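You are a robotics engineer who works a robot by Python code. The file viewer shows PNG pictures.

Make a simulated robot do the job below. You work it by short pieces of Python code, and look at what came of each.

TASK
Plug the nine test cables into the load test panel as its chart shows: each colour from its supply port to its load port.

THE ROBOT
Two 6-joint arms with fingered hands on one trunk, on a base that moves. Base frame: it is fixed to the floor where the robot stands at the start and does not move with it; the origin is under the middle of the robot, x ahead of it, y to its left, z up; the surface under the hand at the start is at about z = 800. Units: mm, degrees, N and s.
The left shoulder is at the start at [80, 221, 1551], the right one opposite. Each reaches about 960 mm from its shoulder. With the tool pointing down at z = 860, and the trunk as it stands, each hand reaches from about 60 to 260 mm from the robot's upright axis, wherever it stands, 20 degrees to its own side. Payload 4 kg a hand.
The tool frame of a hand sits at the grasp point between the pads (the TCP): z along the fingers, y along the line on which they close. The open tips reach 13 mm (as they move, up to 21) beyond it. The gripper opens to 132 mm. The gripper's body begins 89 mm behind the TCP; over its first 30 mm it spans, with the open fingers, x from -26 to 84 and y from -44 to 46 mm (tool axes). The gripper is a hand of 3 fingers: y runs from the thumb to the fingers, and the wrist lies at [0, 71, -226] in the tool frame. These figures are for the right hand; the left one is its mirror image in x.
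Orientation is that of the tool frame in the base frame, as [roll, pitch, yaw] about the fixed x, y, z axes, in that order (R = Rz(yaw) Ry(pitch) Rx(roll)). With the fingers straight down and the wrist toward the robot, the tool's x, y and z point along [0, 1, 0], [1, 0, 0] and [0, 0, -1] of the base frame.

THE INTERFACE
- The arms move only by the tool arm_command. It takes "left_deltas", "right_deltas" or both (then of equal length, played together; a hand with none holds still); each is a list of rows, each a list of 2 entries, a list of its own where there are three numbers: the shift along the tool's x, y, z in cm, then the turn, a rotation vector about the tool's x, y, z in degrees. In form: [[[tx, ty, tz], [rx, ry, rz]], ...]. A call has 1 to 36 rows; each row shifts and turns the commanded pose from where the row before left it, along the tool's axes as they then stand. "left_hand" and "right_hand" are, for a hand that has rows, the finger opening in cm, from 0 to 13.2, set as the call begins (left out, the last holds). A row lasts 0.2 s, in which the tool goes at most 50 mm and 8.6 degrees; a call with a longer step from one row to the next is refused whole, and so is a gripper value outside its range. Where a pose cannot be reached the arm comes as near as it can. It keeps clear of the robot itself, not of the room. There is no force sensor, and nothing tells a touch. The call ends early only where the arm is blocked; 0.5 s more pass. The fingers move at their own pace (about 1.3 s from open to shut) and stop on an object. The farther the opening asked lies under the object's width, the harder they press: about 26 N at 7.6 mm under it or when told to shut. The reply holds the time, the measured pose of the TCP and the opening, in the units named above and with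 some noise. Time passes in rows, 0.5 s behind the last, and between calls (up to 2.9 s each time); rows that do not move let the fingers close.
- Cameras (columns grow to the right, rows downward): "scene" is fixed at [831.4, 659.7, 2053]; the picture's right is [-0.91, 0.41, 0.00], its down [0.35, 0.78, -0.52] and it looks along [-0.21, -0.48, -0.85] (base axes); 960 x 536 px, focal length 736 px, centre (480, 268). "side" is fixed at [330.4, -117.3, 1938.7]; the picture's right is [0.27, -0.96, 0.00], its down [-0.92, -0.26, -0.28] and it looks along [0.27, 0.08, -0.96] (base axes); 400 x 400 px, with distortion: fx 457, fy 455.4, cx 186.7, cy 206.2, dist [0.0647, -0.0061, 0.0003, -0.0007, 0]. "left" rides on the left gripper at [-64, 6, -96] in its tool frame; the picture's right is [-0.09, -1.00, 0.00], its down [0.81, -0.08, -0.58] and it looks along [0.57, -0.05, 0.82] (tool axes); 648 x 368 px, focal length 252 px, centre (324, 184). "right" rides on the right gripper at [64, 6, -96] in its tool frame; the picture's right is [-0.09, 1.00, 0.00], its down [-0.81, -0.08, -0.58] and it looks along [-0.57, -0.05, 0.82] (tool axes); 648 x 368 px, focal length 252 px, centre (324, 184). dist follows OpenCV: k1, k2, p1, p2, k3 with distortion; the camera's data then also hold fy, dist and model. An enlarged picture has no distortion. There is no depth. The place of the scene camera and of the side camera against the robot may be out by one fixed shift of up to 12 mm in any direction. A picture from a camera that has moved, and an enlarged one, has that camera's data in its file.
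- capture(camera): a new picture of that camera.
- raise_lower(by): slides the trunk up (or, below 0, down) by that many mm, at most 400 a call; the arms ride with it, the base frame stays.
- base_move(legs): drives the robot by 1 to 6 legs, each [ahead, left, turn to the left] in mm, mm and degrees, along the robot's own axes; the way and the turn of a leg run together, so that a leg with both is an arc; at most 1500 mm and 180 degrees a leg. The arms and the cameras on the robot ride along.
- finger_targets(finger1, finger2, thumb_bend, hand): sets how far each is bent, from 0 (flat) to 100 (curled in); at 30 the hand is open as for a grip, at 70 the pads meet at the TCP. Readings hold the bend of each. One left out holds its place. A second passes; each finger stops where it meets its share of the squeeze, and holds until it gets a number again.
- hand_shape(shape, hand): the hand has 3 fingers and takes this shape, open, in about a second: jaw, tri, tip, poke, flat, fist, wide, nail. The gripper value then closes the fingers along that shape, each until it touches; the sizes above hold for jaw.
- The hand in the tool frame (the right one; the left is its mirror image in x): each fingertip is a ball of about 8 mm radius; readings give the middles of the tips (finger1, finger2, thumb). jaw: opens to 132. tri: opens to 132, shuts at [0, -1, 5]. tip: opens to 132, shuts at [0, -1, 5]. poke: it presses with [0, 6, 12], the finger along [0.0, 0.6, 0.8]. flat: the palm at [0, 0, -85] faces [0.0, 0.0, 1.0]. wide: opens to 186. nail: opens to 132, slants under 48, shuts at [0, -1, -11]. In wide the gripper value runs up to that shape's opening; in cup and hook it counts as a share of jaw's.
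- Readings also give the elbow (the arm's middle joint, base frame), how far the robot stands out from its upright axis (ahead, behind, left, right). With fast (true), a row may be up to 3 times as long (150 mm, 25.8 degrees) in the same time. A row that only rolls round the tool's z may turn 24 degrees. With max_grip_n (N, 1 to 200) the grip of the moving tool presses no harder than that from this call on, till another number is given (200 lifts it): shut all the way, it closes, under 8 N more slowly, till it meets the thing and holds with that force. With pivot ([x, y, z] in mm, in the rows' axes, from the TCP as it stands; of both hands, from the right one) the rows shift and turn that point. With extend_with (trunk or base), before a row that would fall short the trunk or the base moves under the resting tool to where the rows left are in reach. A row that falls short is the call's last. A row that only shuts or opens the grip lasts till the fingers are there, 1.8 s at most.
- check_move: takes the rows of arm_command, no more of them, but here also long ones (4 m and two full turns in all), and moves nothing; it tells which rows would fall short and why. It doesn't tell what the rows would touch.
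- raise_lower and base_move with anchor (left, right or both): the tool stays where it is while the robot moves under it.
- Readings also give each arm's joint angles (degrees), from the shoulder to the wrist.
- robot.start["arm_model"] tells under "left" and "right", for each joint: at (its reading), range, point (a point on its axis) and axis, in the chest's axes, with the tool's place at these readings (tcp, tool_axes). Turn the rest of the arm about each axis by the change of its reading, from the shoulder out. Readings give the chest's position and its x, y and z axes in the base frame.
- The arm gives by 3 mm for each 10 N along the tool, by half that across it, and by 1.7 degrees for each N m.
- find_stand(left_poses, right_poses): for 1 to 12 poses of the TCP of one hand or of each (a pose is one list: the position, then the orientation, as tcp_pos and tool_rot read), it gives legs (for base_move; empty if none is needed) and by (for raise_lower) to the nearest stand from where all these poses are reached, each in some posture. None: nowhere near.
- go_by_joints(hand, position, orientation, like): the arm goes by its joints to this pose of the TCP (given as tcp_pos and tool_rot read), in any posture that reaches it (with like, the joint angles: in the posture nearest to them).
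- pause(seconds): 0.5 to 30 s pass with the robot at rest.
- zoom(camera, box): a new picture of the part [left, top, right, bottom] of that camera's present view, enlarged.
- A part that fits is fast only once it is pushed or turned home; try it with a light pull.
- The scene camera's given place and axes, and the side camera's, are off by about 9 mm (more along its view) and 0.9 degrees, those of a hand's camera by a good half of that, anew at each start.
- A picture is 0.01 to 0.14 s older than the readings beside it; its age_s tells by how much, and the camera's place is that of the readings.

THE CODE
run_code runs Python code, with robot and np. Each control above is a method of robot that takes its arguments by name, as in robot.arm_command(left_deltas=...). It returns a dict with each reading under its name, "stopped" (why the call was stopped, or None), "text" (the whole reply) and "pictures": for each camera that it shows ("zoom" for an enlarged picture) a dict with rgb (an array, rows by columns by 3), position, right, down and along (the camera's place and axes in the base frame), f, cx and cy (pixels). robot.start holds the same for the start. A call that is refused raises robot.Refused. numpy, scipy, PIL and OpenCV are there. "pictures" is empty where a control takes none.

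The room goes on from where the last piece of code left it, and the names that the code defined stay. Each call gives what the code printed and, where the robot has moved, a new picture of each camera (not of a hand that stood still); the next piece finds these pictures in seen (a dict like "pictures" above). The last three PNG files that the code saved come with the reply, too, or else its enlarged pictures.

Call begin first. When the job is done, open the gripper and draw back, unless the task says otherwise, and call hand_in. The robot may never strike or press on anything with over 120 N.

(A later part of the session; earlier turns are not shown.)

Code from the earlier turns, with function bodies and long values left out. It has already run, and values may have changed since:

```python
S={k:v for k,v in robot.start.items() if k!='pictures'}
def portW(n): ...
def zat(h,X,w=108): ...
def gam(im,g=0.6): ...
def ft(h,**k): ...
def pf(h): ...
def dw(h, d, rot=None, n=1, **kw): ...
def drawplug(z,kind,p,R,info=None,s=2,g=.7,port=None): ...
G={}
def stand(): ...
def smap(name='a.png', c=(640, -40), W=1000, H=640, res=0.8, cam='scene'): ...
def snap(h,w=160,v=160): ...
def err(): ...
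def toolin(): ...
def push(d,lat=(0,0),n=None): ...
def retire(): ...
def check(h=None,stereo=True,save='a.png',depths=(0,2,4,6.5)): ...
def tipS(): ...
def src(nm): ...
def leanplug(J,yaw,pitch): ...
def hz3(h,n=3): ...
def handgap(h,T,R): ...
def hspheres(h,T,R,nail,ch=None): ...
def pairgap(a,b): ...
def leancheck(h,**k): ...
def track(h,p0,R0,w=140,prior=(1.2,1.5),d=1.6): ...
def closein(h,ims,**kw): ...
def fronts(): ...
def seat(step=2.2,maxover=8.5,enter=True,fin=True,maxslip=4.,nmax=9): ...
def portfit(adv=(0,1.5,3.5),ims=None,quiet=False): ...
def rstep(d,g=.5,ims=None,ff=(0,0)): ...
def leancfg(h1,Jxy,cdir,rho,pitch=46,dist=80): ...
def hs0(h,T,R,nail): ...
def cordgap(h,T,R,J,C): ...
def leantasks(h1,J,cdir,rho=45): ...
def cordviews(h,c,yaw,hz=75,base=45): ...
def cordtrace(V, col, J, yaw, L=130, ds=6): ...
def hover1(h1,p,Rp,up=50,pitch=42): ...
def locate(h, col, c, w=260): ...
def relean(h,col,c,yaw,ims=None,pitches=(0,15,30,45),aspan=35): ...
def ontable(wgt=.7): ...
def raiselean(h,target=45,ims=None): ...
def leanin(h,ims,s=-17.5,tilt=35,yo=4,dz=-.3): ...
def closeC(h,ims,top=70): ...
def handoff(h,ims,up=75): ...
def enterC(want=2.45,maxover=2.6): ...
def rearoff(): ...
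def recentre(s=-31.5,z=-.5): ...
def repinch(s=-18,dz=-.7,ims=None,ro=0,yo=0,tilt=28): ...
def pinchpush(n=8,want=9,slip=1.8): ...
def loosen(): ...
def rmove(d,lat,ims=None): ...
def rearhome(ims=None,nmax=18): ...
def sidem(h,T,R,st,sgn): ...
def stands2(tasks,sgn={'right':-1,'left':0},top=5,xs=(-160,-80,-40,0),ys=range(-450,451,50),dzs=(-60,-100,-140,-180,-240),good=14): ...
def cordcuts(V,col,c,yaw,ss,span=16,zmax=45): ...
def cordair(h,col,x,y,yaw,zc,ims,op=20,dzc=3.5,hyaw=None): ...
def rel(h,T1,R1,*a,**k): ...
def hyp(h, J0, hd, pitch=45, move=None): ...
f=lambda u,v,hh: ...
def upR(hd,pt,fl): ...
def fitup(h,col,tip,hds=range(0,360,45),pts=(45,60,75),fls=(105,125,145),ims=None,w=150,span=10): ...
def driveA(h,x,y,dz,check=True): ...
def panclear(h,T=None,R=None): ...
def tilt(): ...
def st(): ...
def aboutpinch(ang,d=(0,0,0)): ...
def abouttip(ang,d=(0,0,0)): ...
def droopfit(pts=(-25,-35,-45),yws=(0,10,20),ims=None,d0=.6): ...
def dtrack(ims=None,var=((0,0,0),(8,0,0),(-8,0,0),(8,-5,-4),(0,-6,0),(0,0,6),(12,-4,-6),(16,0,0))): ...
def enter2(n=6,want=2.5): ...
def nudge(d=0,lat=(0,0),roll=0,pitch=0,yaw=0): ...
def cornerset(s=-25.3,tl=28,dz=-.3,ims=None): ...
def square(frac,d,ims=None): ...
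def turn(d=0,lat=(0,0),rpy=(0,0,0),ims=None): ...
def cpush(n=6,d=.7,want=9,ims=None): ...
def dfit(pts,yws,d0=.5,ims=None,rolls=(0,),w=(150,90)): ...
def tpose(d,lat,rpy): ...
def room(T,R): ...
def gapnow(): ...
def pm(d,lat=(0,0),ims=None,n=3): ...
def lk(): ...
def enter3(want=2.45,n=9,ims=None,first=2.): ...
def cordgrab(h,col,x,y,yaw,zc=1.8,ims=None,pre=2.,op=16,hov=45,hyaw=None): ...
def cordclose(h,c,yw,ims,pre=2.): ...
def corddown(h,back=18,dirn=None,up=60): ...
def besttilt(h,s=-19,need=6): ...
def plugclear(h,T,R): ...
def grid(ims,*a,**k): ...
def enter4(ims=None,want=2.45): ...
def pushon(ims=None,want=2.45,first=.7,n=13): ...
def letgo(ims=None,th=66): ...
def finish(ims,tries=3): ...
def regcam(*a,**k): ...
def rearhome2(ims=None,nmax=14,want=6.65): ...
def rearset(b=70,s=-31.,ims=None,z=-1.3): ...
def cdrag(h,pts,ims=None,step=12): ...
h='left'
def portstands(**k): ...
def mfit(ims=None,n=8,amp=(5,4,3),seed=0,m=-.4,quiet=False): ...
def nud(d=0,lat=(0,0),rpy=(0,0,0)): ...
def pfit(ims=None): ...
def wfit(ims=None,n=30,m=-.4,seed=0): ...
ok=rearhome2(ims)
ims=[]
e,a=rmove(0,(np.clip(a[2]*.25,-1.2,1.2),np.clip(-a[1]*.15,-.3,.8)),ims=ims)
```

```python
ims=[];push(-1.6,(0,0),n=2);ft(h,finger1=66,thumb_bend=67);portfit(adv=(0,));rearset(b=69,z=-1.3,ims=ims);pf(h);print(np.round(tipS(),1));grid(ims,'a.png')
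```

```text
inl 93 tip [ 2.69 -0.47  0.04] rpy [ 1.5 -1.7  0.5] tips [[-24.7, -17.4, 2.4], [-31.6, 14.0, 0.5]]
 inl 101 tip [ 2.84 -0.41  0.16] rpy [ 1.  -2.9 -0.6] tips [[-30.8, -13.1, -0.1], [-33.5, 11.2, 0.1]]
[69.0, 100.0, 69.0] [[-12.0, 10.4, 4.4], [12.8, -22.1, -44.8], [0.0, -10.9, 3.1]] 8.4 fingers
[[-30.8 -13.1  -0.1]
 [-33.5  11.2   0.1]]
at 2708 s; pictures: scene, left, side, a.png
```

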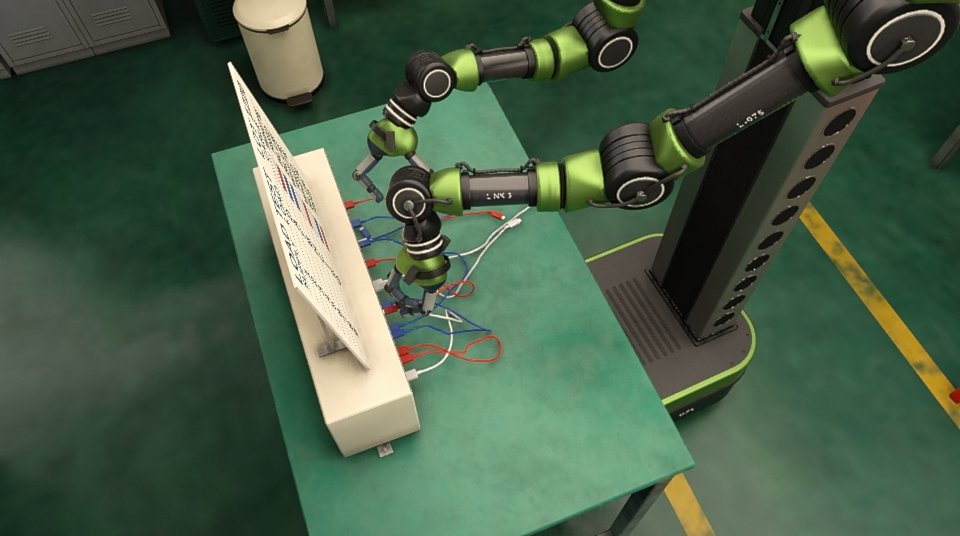

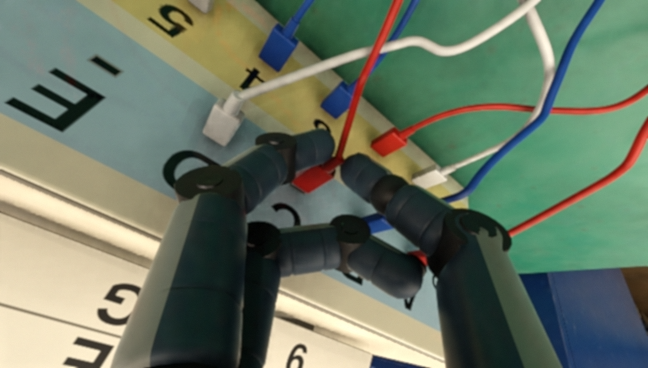

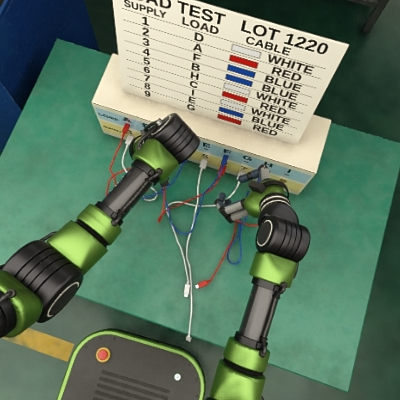

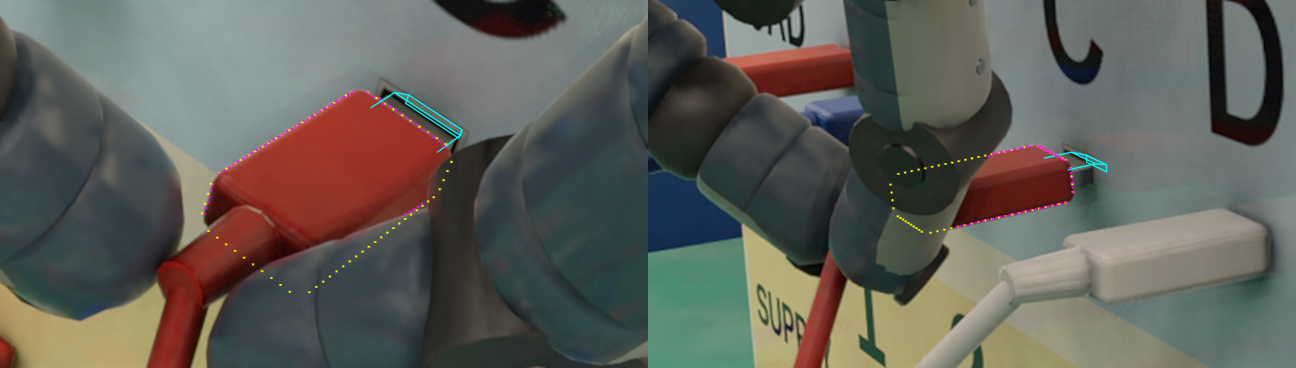

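```python
ims=[];push(1.,(.7,-1.4),n=2);ft(h,finger1=70,thumb_bend=70);portfit(adv=(0,));pf(h)
G['t0']=toolin();G['cum']=0;G['lat']=np.zeros(2);G['over']=0
def rearhome3(ims,n=14,want=6.65):
    e,a=err();t=tipS().mean(0);done=0
    for k in range(n):
        lat=(np.clip(a[2]*.15,-.8,.8)*(abs(a[2])>1.5),np.clip(-a[1]*.16,-.8,1.2)*(abs(a[1])>1.2)+.1)
        e,a=rmove((1.3 if t[0]<-30 else .8) if np.abs(a[1:]).max()<4 else .3,lat);t=tipS().mean(0)
        done+=e[0]>want
        if done>=2 or (done and G['over']>4.5) or np.abs(a[1:]).max()>8 or G['over']>7.5 or t[2]<-3.4 or t[2]>2.2 or abs(t[1])>3.8 or G['inf']['inl']<35 or t[0]>-26.3 or S[G['h']+'_grip_width']>9.5: break
    ims+=[drawplug(z,'C',G['p'],G['R'],G['inf'],s=1) for z in G['zs']];return e[0]>want
ok=rearhome3(ims);pf(h)
if ok: ims+=rearoff()
grid(ims,'a.png')
```

```text
inl 101 tip [ 2.79 -0.15  0.1 ] rpy [ 1.6 -2.  -0.1] tips [[-30.3, -11.8, -1.3], [-29.6, 9.5, -1.4]]
[69.0, 100.0, 70.0] [[-12.0, 10.4, 4.4], [12.8, -22.1, -44.8], [0.7, -6.7, 4.4]] 5.6 fingers
d 0.8 lat [-0.   0.4] depth 2.75 rpy [ 1.6 -2.3 -0.6] tips [-31.3  -0.8  -2. ] inl 100 over 0.1 gap 5.2
d 1.3 lat [-0.   0.5] depth 2.66 rpy [ 1.4 -1.6 -3.3] tips [-29.9  -0.1  -2.3] inl 98 over -0.3 gap 5.8
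d 0.8 lat [-0.5  0.3] depth 2.64 rpy [ 1.9 -2.4 -1.2] tips [-28.7  -0.4  -2.1] inl 95 over 1.1 gap 5.7
d 0.8 lat [-0.   0.5] depth 2.75 rpy [ 0.5  1.9 -0.8] tips [-29.5   0.5  -2.8] inl 93 over 0.4 gap 5.6
d 0.8 lat [-0.  -0.2] depth 2.82 rpy [ 2.  -0.5  0.9] tips [-28.8  -0.4  -2.1] inl 91 over 1.9 gap 5.6
d 0.8 lat [0.  0.1] depth 2.86 rpy [ 2.  -1.9  0.6] tips [-27.7  -0.   -2.5] inl 87 over 2.3 gap 5.5
d 0.8 lat [0.  0.4] depth 3.07 rpy [ 1.8 -2.3  0.9] tips [-28.1  -0.2  -2.1] inl 87 over 3.3 gap 5.5
d 0.8 lat [0.  0.5] depth 3.12 rpy [-1.6 -1.6 -2.7] tips [-28.4  -0.4  -2.4] inl 92 over 3.1 gap 5.8
d 0.8 lat [-0.4  0.4] depth 3.15 rpy [-0.9 -2.3 -0.3] tips [-28.1  -0.1  -2.3] inl 90 over 3.8 gap 5.8
d 0.8 lat [-0.   0.5] depth 4.20 rpy [-1.6 -0.5 -3.3] tips [-28.7  -0.6  -2.5] inl 92 over 3.4 gap 5.3
d 0.8 lat [-0.5  0.1] depth 6.23 rpy [2.2 1.1 7. ] tips [-27.6   0.6  -1.6] inl 76 over 3.8 gap 7.1
d 0.3 lat [0.8 0.1] depth 5.58 rpy [2.8 2.4 7.7] tips [-26.2   1.1  -2.5] inl 72 over 3.4 gap 7.1
[68.0, 100.0, 71.0] [[-11.5, 10.8, 6.0], [12.8, -22.1, -44.8], [0.9, -6.4, 2.8]] 7.1 fingers
at 2721 s; pictures: scene, left, side, a.png
```

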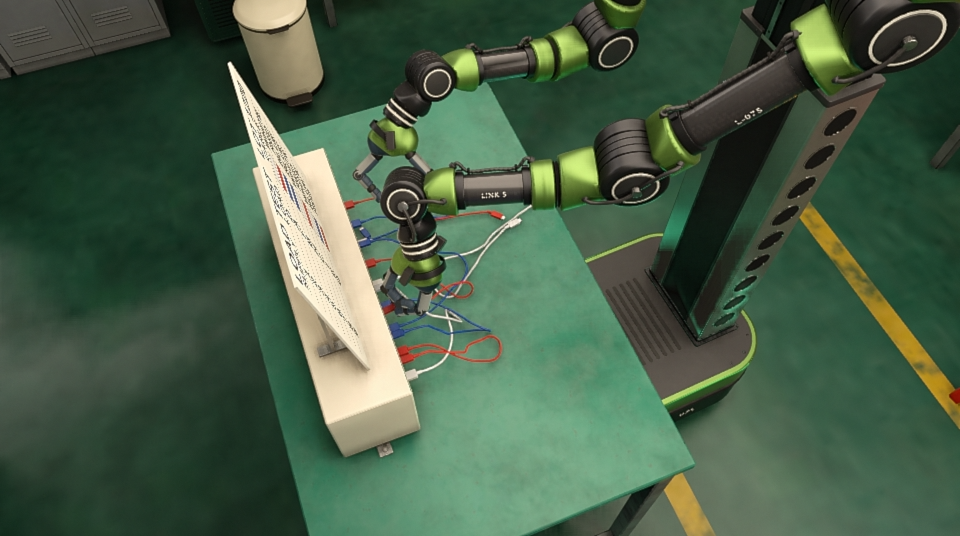

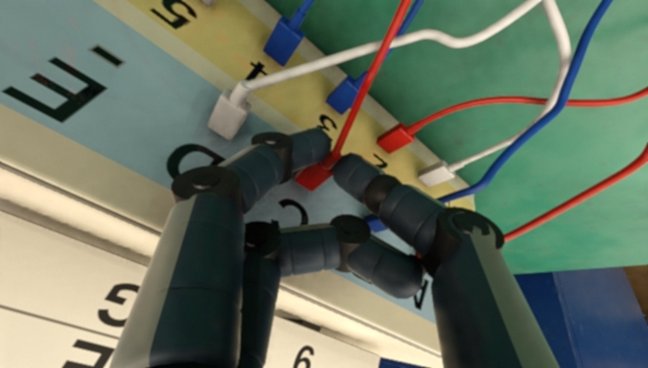

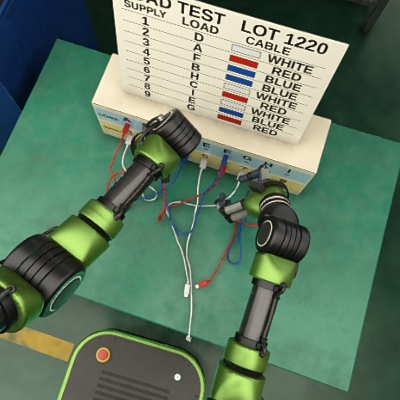

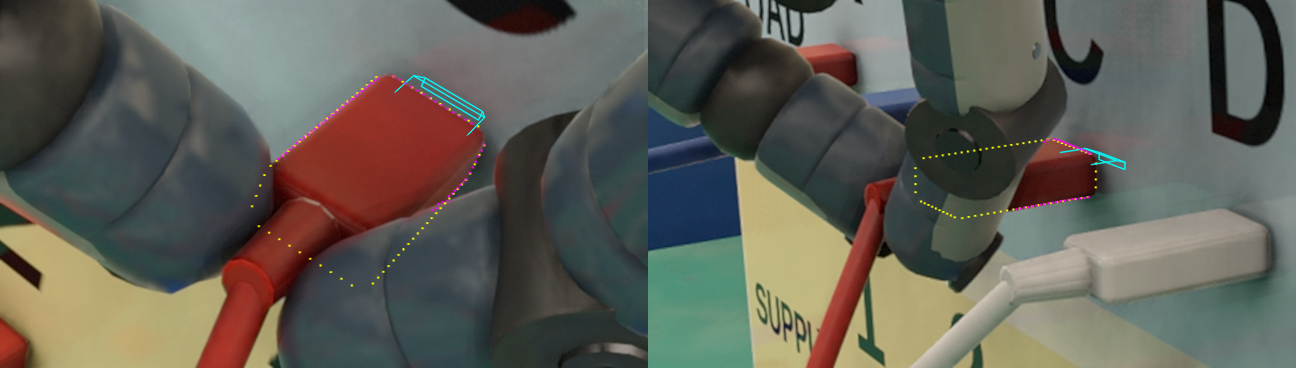

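```python
ims=[]
for k in range(4):
    e,a=rmove(0,(np.clip(a[2]*.2,-1,1.1),-.1))
    if abs(a[2])<2.5: break
pf(h)
if abs(a[2])<3.5: ok=rearhome3(ims,n=5);pf(h);print(ok)
grid(ims,'a.png')
```

```text
d 0.0 lat [-0.3 -0.1] depth 5.69 rpy [3.5 2.2 7.4] tips [-26.1   0.3  -2. ] inl 75 over 3.5 gap 7.0
d 0.0 lat [ 1.1 -0.1] depth 6.18 rpy [2.7 2.1 6.7] tips [-27.    0.1  -1.5] inl 74 over 3.9 gap 7.0
d 0.0 lat [ 1.1 -0.1] depth 6.61 rpy [2.8 1.6 5.1] tips [-28.   -0.1  -0.9] inl 70 over 4.6 gap 6.8
d 0.0 lat [ 1.  -0.1] depth 6.93 rpy [3.  2.4 2.4] tips [-27.   -0.5  -2.1] inl 56 over 3.3 gap 7.7
[67.0, 100.0, 71.0] [[-12.3, 13.2, 6.1], [12.8, -22.1, -44.8], [0.9, -6.4, 2.8]] 7.7 fingers
d 0.8 lat [ 0.4 -0.3] depth 6.13 rpy [ 1.5  1.6 -5.7] tips [-24.6  -0.7  -3.2] inl 69 over -0.4 gap 11.2
[69.0, 100.0, 68.0] [[-11.7, 9.1, 6.3], [12.8, -22.1, -44.8], [-0.6, -14.7, 5.7]] 11.2 fingers
False
at 2725 s; pictures: scene, left, side, a.png
```

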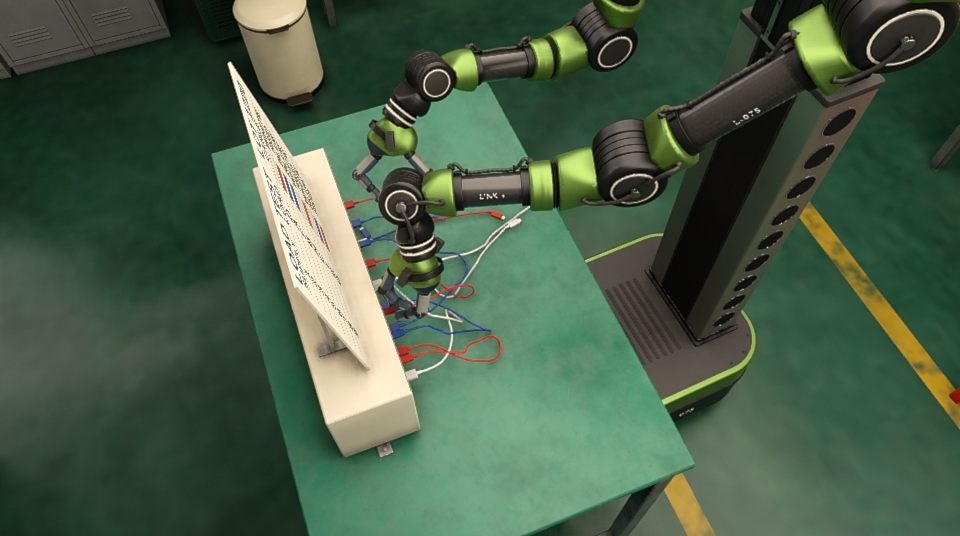

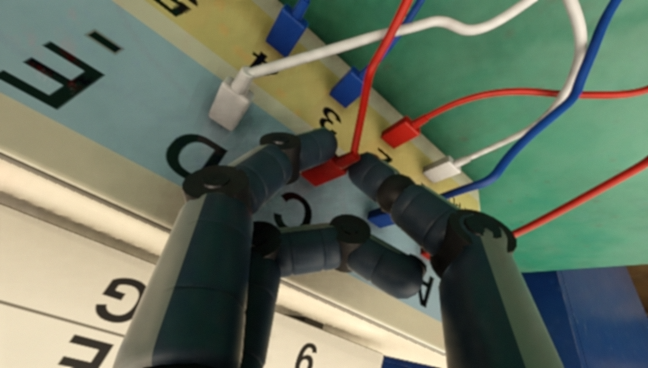

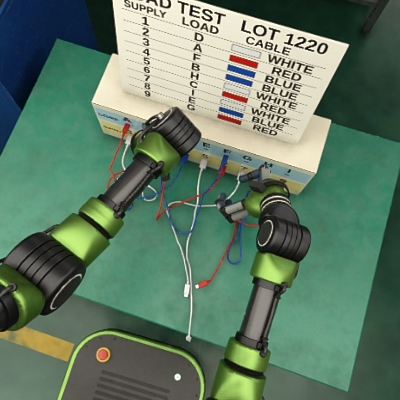

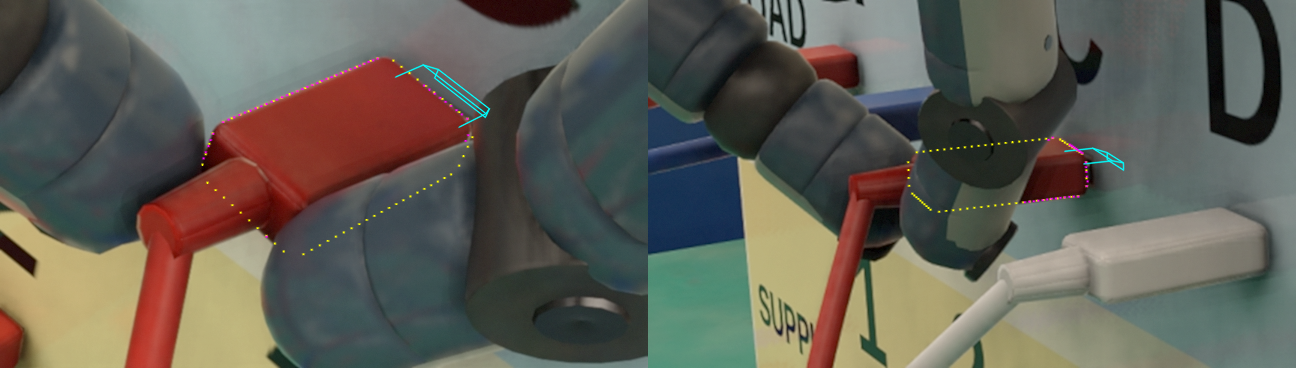

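```python
ims=[];ft(h,finger1=65,thumb_bend=66);push(-5,(0,0),n=3);e,a=portfit(ims=ims);pf(h);grid(ims,'a.png');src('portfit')
```

```text
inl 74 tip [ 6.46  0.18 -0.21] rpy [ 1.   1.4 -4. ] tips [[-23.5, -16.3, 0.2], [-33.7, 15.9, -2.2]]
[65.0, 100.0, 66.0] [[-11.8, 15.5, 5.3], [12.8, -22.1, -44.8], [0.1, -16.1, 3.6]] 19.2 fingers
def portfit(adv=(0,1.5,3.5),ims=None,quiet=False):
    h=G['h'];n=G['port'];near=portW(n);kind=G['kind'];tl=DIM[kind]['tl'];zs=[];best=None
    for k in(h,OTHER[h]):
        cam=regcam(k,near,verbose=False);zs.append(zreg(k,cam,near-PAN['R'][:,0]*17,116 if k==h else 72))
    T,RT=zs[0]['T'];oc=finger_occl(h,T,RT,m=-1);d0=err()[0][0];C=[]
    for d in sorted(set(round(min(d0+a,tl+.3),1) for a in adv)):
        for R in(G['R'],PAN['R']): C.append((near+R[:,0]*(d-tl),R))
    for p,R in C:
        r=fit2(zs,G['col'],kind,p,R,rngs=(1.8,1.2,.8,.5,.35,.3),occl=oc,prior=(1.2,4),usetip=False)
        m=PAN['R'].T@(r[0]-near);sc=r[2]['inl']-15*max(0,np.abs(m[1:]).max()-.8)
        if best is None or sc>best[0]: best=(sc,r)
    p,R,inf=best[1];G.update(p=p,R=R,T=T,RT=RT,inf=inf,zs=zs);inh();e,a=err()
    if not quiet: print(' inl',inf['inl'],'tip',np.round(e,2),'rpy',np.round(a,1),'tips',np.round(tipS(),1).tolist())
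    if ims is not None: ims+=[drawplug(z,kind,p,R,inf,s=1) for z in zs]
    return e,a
at 2728 s; pictures: scene, left, side, a.png
```

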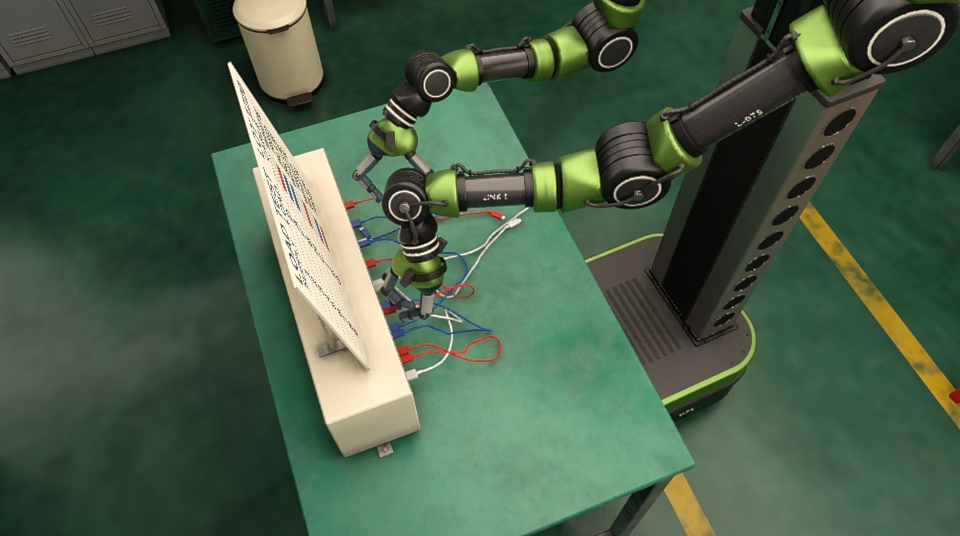

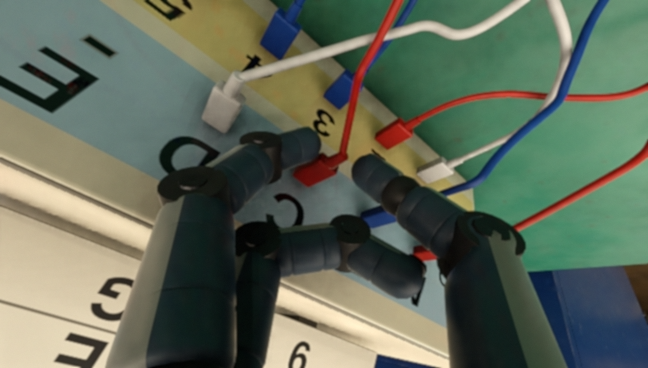

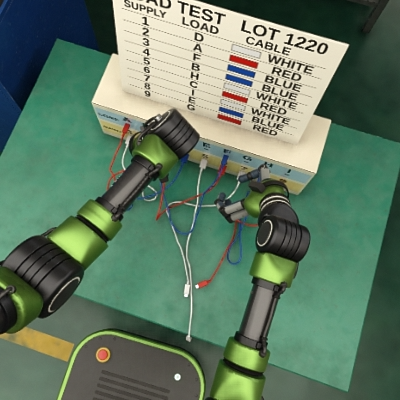

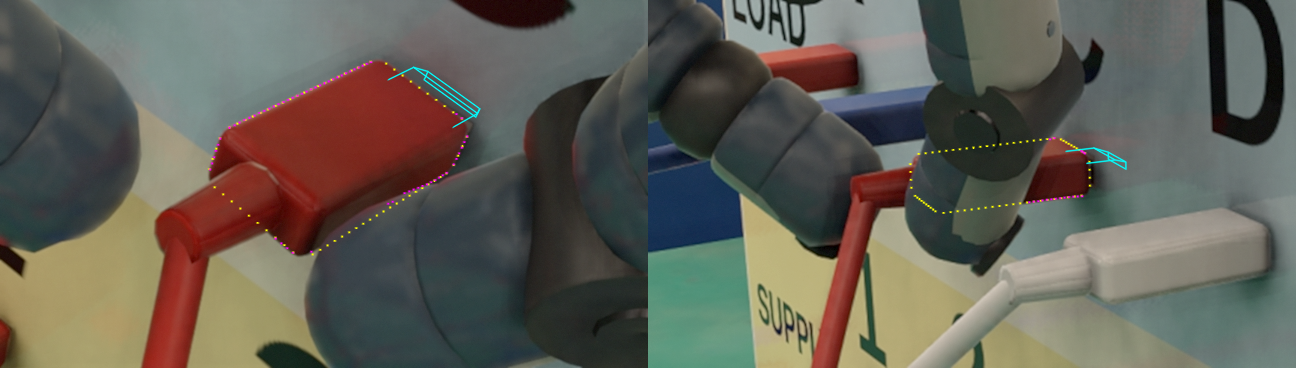

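```python
ims=[];rearset(z=-.8);pf(h);e,a=err()
for k in range(9):
    t=tipS().mean(0)
    e,a=rmove(1.2 if t[0]<-30 else .6,(np.clip(a[2]*.2,-.8,.8)*(abs(a[2])>1.2),np.clip(-a[1]*.12,-.4,.5)));t=tipS().mean(0)
    if (e[0]>6.7 and abs(a[2])<2 and G['over']>2.5) or G['over']>5 or t[0]>-27 or S[h+'_grip_width']>7.2 or abs(t[2])>3.2: break
pf(h);ims+=[drawplug(z,'C',G['p'],G['R'],G['inf'],s=1) for z in G['zs']]
if e[0]>6.6 and abs(a[2])<2.5: ims+=rearoff()
grid(ims,'a.png')
```

```text
inl 94 tip [ 6.18 -0.29  0.05] rpy [ 0.8  1.  -4.8] tips [[-30.3, -10.9, -1.8], [-32.6, 9.7, -1.0]]
[70.0, 100.0, 71.0] [[-11.9, 8.5, 4.8], [12.8, -22.1, -44.8], [-0.2, -8.6, 3.5]] 5.4 fingers
d 1.2 lat [-0.8 -0.1] depth 6.20 rpy [ 0.8  0.8 -4.3] tips [-31.   -0.8  -0.9] inl 89 over 1.0 gap 5.0
d 1.2 lat [-0.8 -0.1] depth 5.97 rpy [ 0.6  0.6 -3.1] tips [-30.1  -0.9  -1.2] inl 100 over 1.6 gap 4.6
d 1.2 lat [-0.6 -0.1] depth 6.01 rpy [ 1.  -1.6 -3.4] tips [-29.6   0.1  -1.5] inl 95 over 1.2 gap 5.7
d 0.6 lat [-0.7  0.2] depth 6.02 rpy [0.8 0.3 4.6] tips [-27.9   1.3  -2.6] inl 89 over 1.9 gap 7.8
[68.0, 100.0, 70.0] [[-12.3, 10.5, 5.4], [11.9, -21.6, -44.3], [0.1, -8.3, 5.4]] 7.8 fingers
at 2739 s; pictures: scene, left, side, a.png
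```

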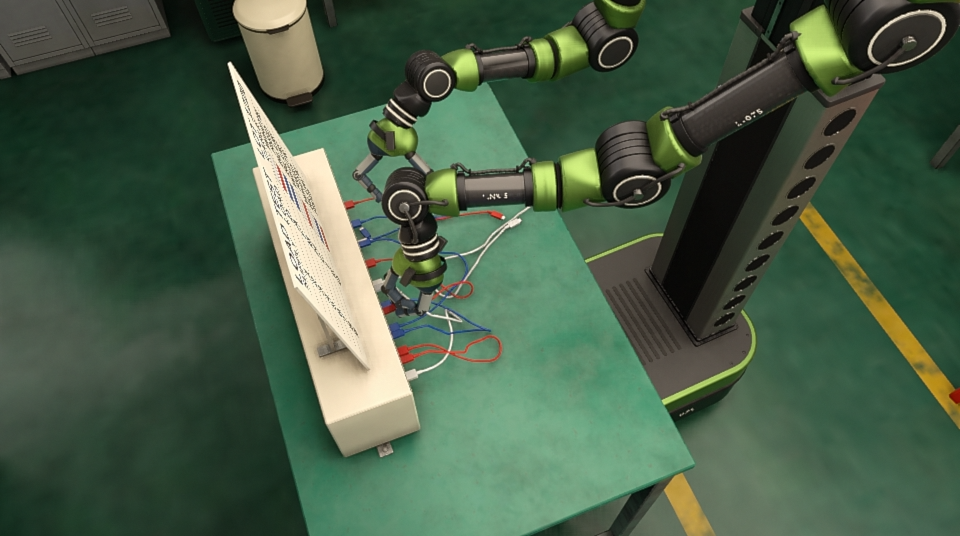

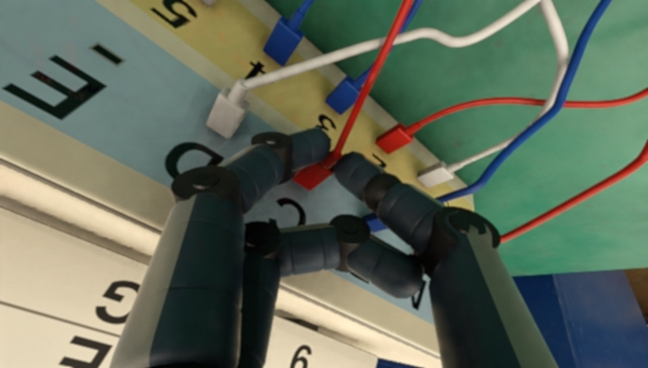

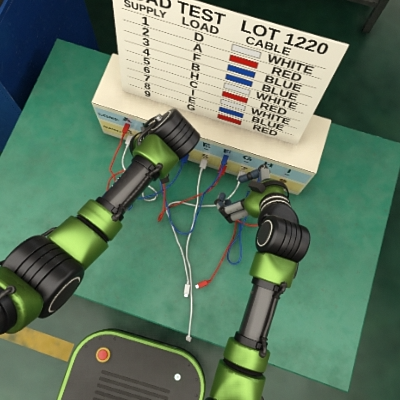

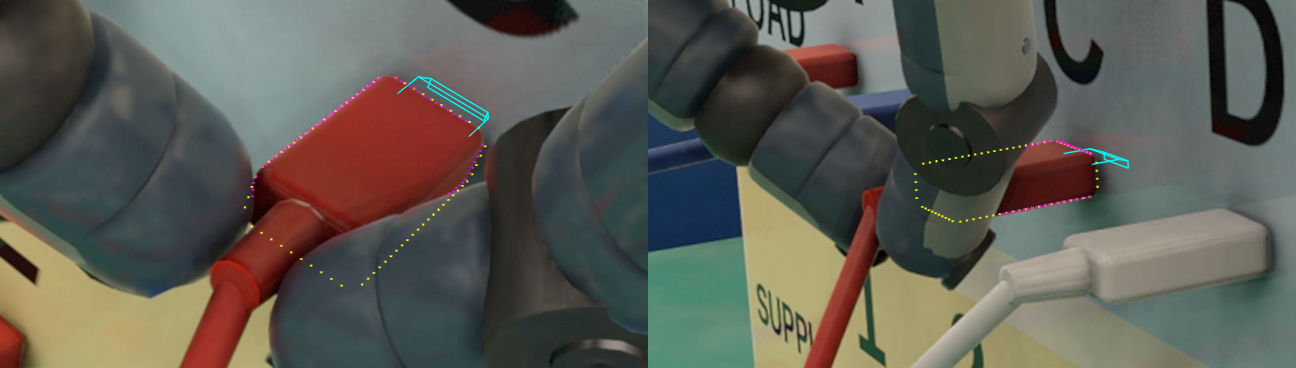

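```python
ims=[];print(panclear(h,G['T'],G['RT']))
for k in range(4):
    e,a=rmove(.25,(np.clip(a[2]*.16,-.7,.7),0));t=tipS().mean(0);pf(h)
    if abs(a[2])<2 or S[h+'_grip_width']>8.5: break
ims+=[drawplug(z,'C',G['p'],G['R'],G['inf'],s=1) for z in G['zs']]
z=zat('right',portW('C')+[-10,25,35],130);ims.append(gam(z['rgb'])[::-1,::-1]);ims.append(snap(h,330,200))
grid(ims,'a.png')
```

```text
(np.float64(12.2), 5)
d 0.2 lat [0.7 0. ] depth 6.07 rpy [ 2.   1.4 -0.7] tips [-28.6  -0.6  -2. ] inl 93 over 1.9 gap 4.6
[70.0, 100.0, 70.0] [[-12.2, 8.4, 5.5], [12.3, -21.5, -43.5], [-0.6, -8.1, 4.5]] 4.6 fingers
at 2740 s; pictures: scene, side, a.png
```

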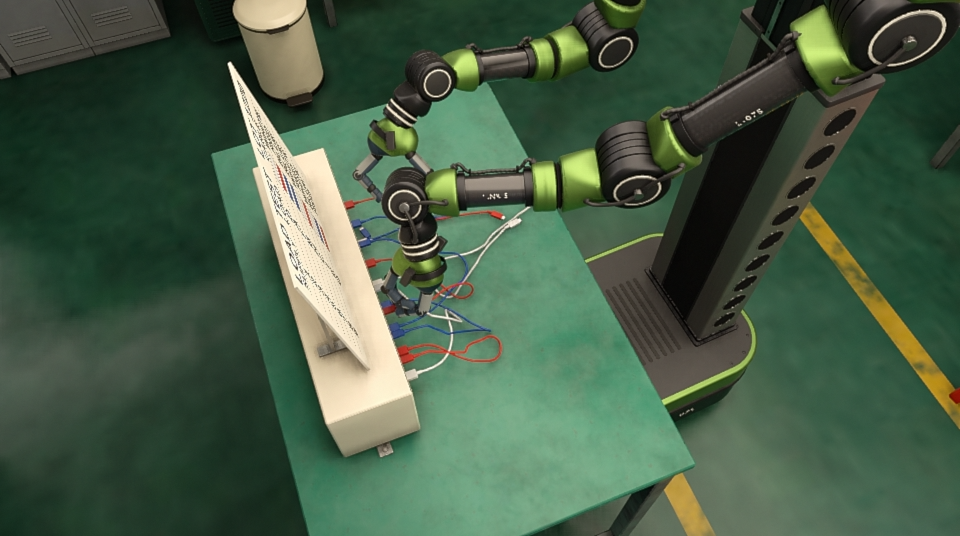

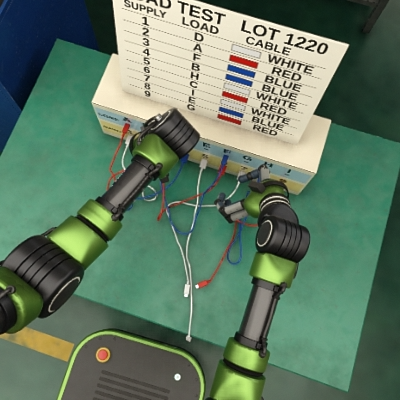

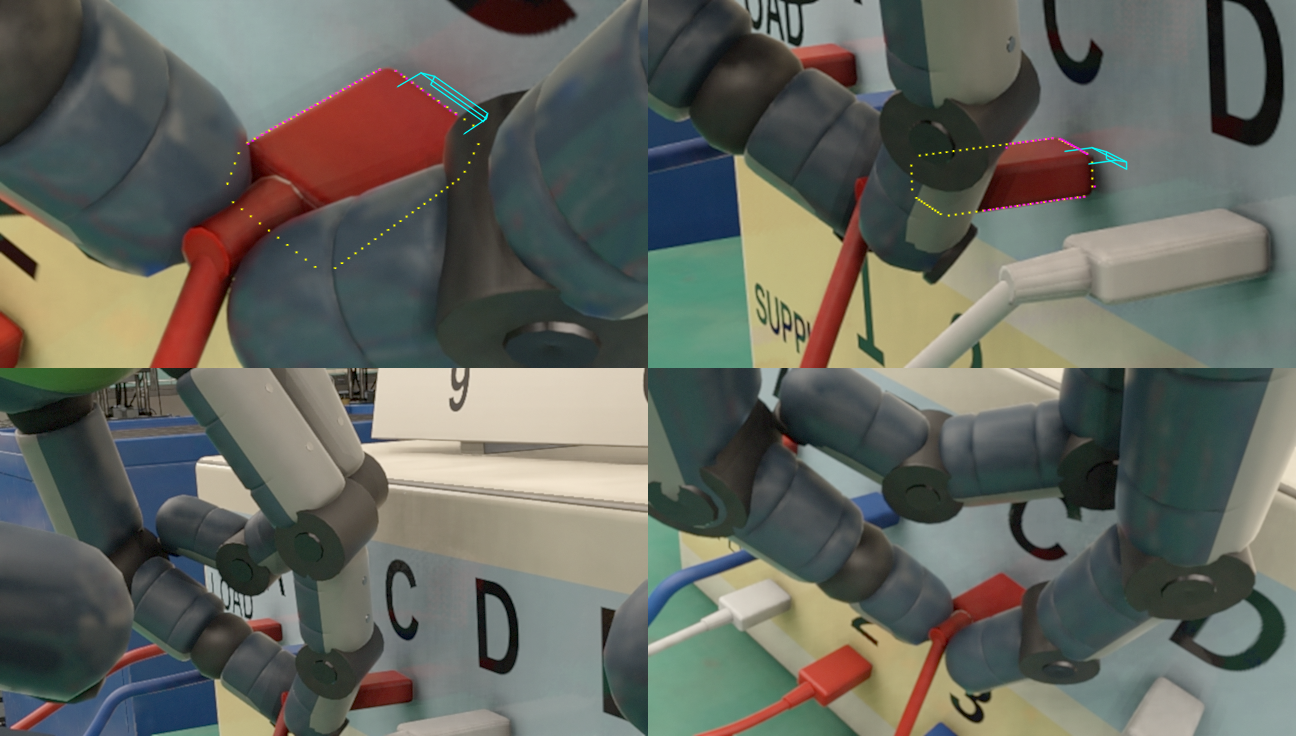

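```python
ims=[]
for k in range(6):
    e,a=rmove(.7,(np.clip(a[2]*.1,-.4,.4)*(abs(a[2])>2),0));t=tipS().mean(0)
    if (e[0]>6.65 and G['over']>3.2) or G['over']>5.5 or t[0]>-26.5 or S[h+'_grip_width']>7.5 or abs(t[2])>3.3: break
pf(h);ims+=[drawplug(z,'C',G['p'],G['R'],G['inf'],s=1) for z in G['zs']]
if e[0]>6.5 and abs(a[2])<3: ims+=rearoff()
grid(ims,'a.png')
```

```text
d 0.7 lat [-0.  0.] depth 6.30 rpy [ 0.7  0.5 -2.7] tips [-29.2  -0.7  -0.8] inl 81 over 2.0 gap 6.0
d 0.7 lat [-0.3  0. ] depth 6.80 rpy [3.  0.5 1.3] tips [-29.2   0.7  -0.6] inl 65 over 2.6 gap 4.0
d 0.7 lat [0. 0.] depth 6.80 rpy [3.2 1.3 0.4] tips [-28.6   0.5  -0.7] inl 65 over 2.7 gap 4.0
d 0.7 lat [0. 0.] depth 6.80 rpy [3.4 0.9 0.5] tips [-28.6   0.5  -0.8] inl 63 over 3.3 gap 3.9
[70.0, 100.0, 69.0] [[-12.4, 7.0, 5.3], [12.3, -21.5, -43.5], [0.1, -7.3, 1.6]] 3.9 fingers
 port C free fit 127 107 0.032 tip rel. port (in,left,up) [ 6.86 -0.22 -0.21] rpy [-0.03  4.21 -0.18]
at 2748 s; pictures: scene, left, side, a.png
```

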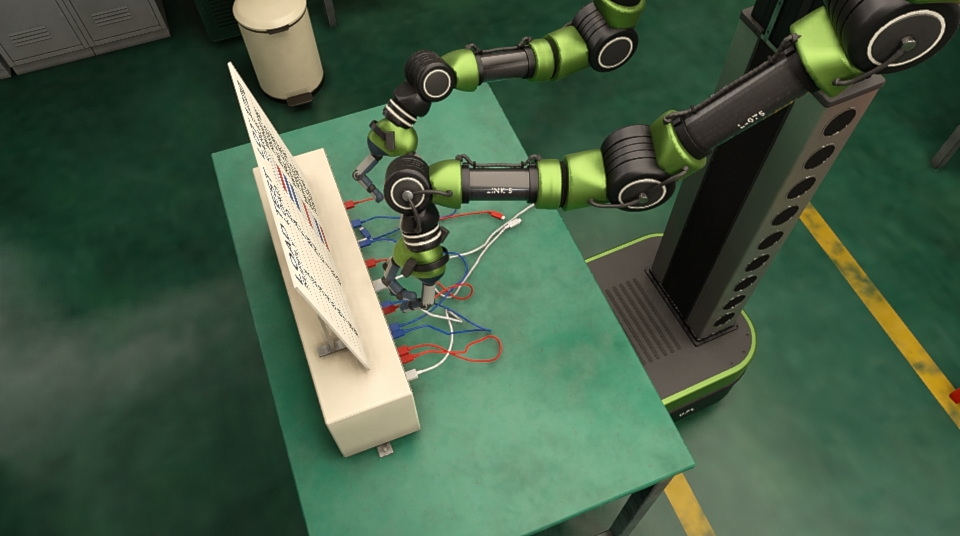

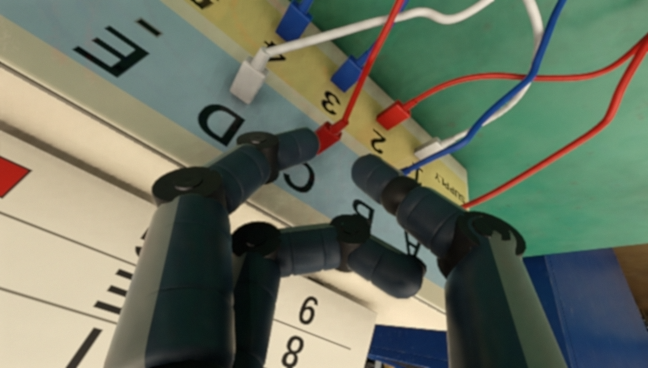

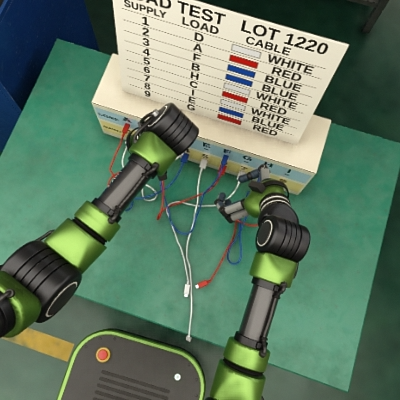

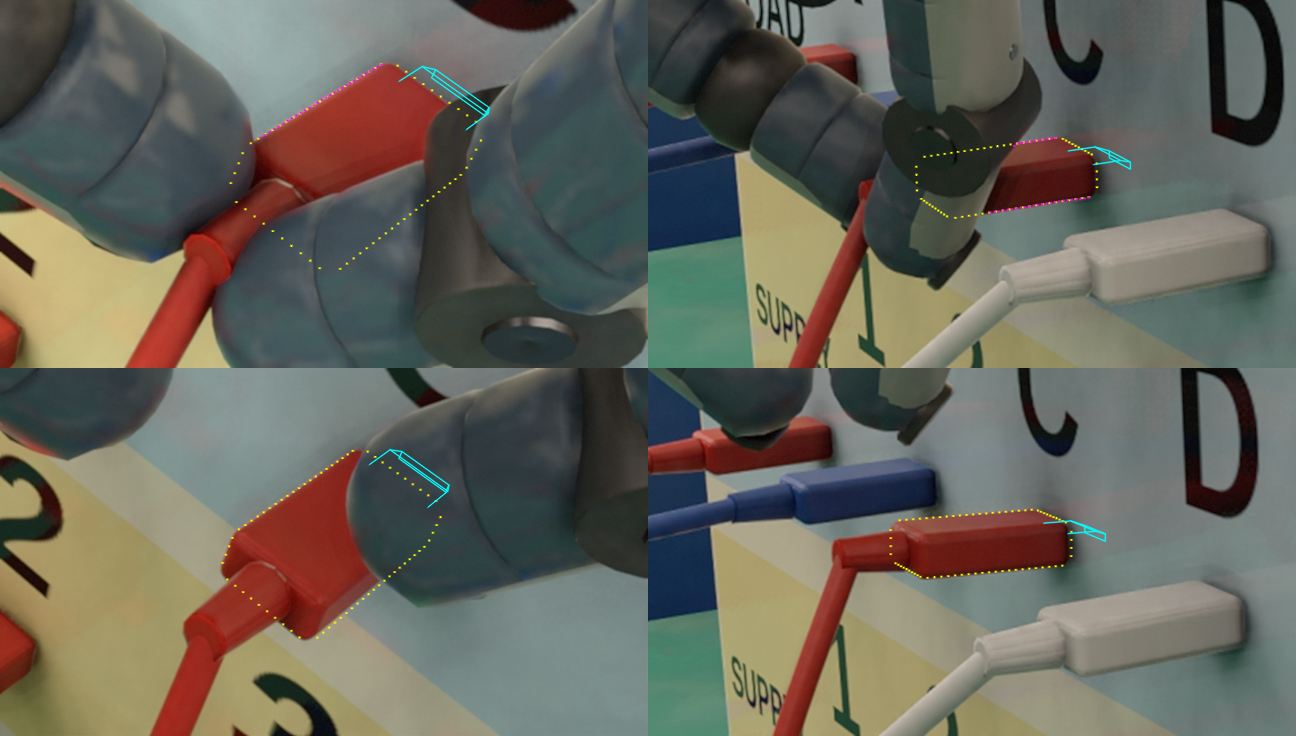

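```python
ims=[];ft(h,finger1=70,thumb_bend=70);portfit(adv=(0,));t=tipS().mean(0)
push(-22-t[0],(-t[1],15-t[2]),n=4);e,a=portfit(adv=(0,));print(panclear(h,G['T'],G['RT']))
for k in range(7):
    t=tipS().mean(0)
    if a[1]<.8 or t[2]<8.3: break
    push(.15,(-t[1]*.5,-1.5 if t[2]>12 else -.8),n=2);e,a=portfit(adv=(0,))
ims+=[drawplug(z,'C',G['p'],G['R'],G['inf'],s=1) for z in G['zs']]
push(-1,(0,14),n=3);ft(h,finger1=65,thumb_bend=65);push(-8,(0,6),n=2);ims+=check(depths=(0,1.5,3),save=None);grid(ims,'a.png')
```

```text
inl 72 tip [ 7.16 -0.25 -0.21] rpy [-0.1  4.  -0.9] tips [[-36.8, -9.4, 24.7], [-36.0, 11.1, 25.4]]
 inl 71 tip [ 6.79 -0.57 -0.1 ] rpy [-0.4  4.  -0.5] tips [[-21.1, -8.8, 15.3], [-20.2, 11.7, 16.2]]
(np.float64(4.1), 1)
 inl 76 tip [ 6.84 -0.49 -0.12] rpy [-0.4  4.  -0.4] tips [[-20.9, -9.9, 14.3], [-20.0, 10.7, 15.1]]
 inl 78 tip [ 6.81 -0.31 -0.18] rpy [-0.6  4.  -0.3] tips [[-20.3, -10.6, 12.7], [-19.3, 10.0, 13.5]]
 inl 82 tip [ 6.64 -0.29 -0.05] rpy [ 0.1  4.1 -0. ] tips [[-20.1, -10.4, 10.9], [-19.1, 10.2, 11.5]]
 inl 73 tip [ 6.85 -0.16 -0.2 ] rpy [ 0.1  4.1 -0.1] tips [[-20.6, -10.6, 10.1], [-19.6, 10.0, 10.8]]
 inl 86 tip [ 6.77 -0.2  -0.05] rpy [-0.1  3.4 -0.2] tips [[-19.9, -10.1, 10.2], [-18.8, 10.5, 10.9]]
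 inl 74 tip [ 6.7  -0.29  0.11] rpy [ 1.6 -1.9 -1.6] tips [[-17.9, -10.0, 9.9], [-18.0, 10.1, 11.3]]
 port C free fit 141 102 0.042 tip rel. port (in,left,up) [6.7  0.09 0.06] rpy [ 1.28 -2.08 -0.72]
at 2757 s; pictures: scene, left, side, a.png
```

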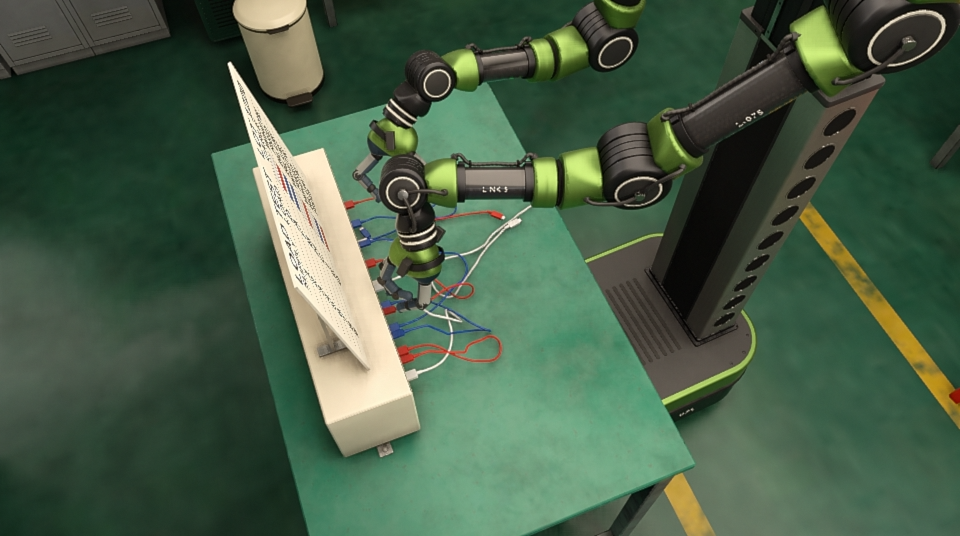

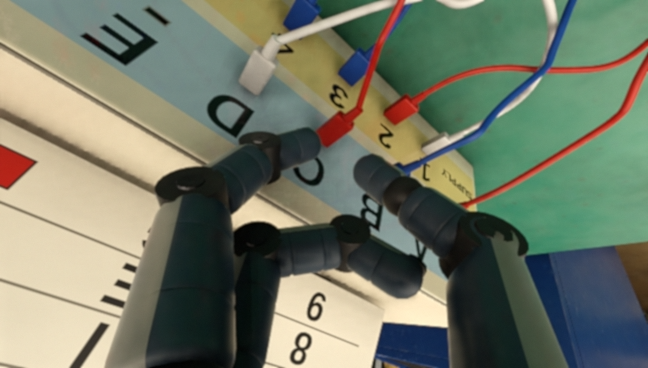

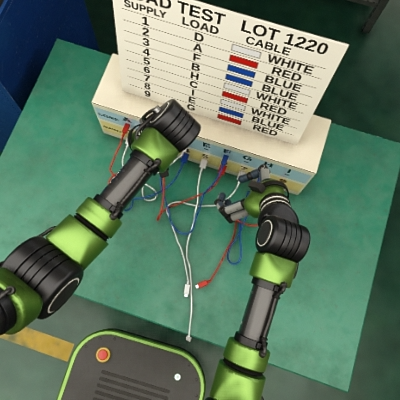

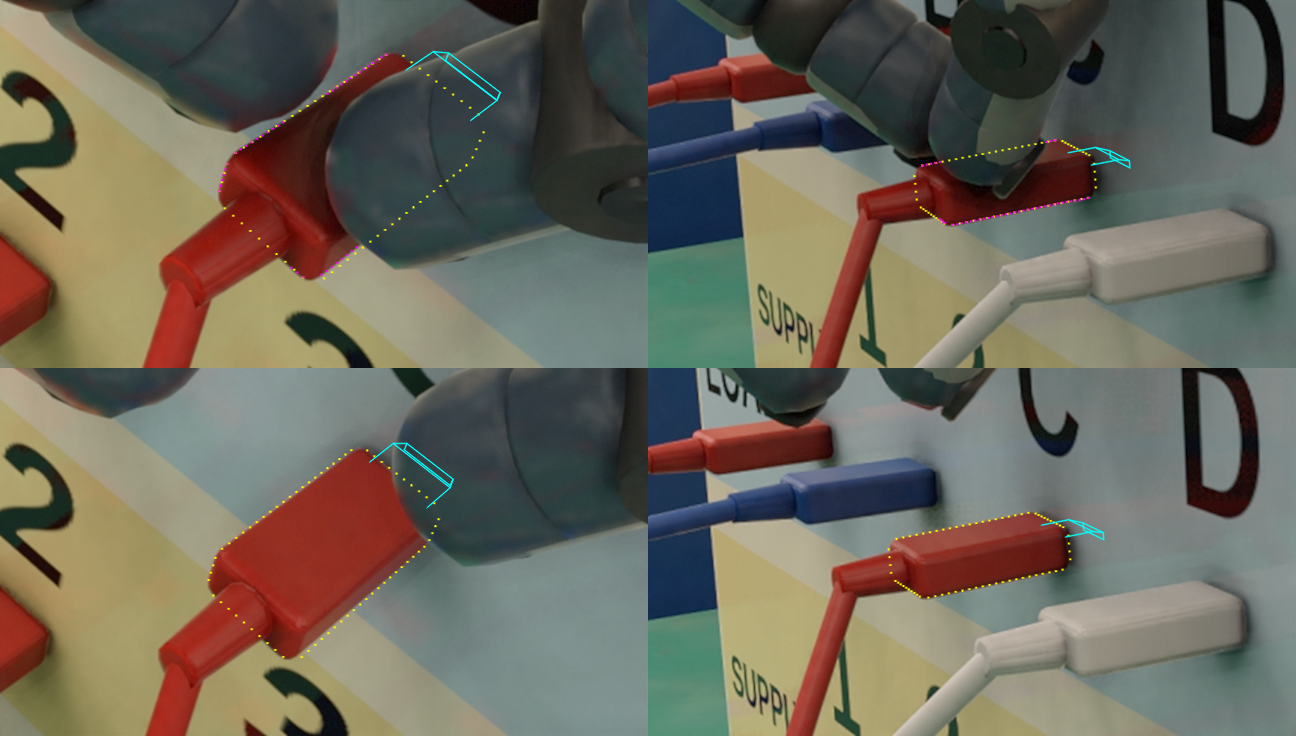

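```python
dw('left',[-40,0,30],n=3);retire()
smap('b.png',(560,-100),700,500,.55); smap('a.png',(560,-100),700,500,.7,cam='side'); print(stand())
```

```text
[ 33.2 -12.5   0.3 -79.7]
at 2765 s; pictures: scene, right, left, side, b.png, a.png
```

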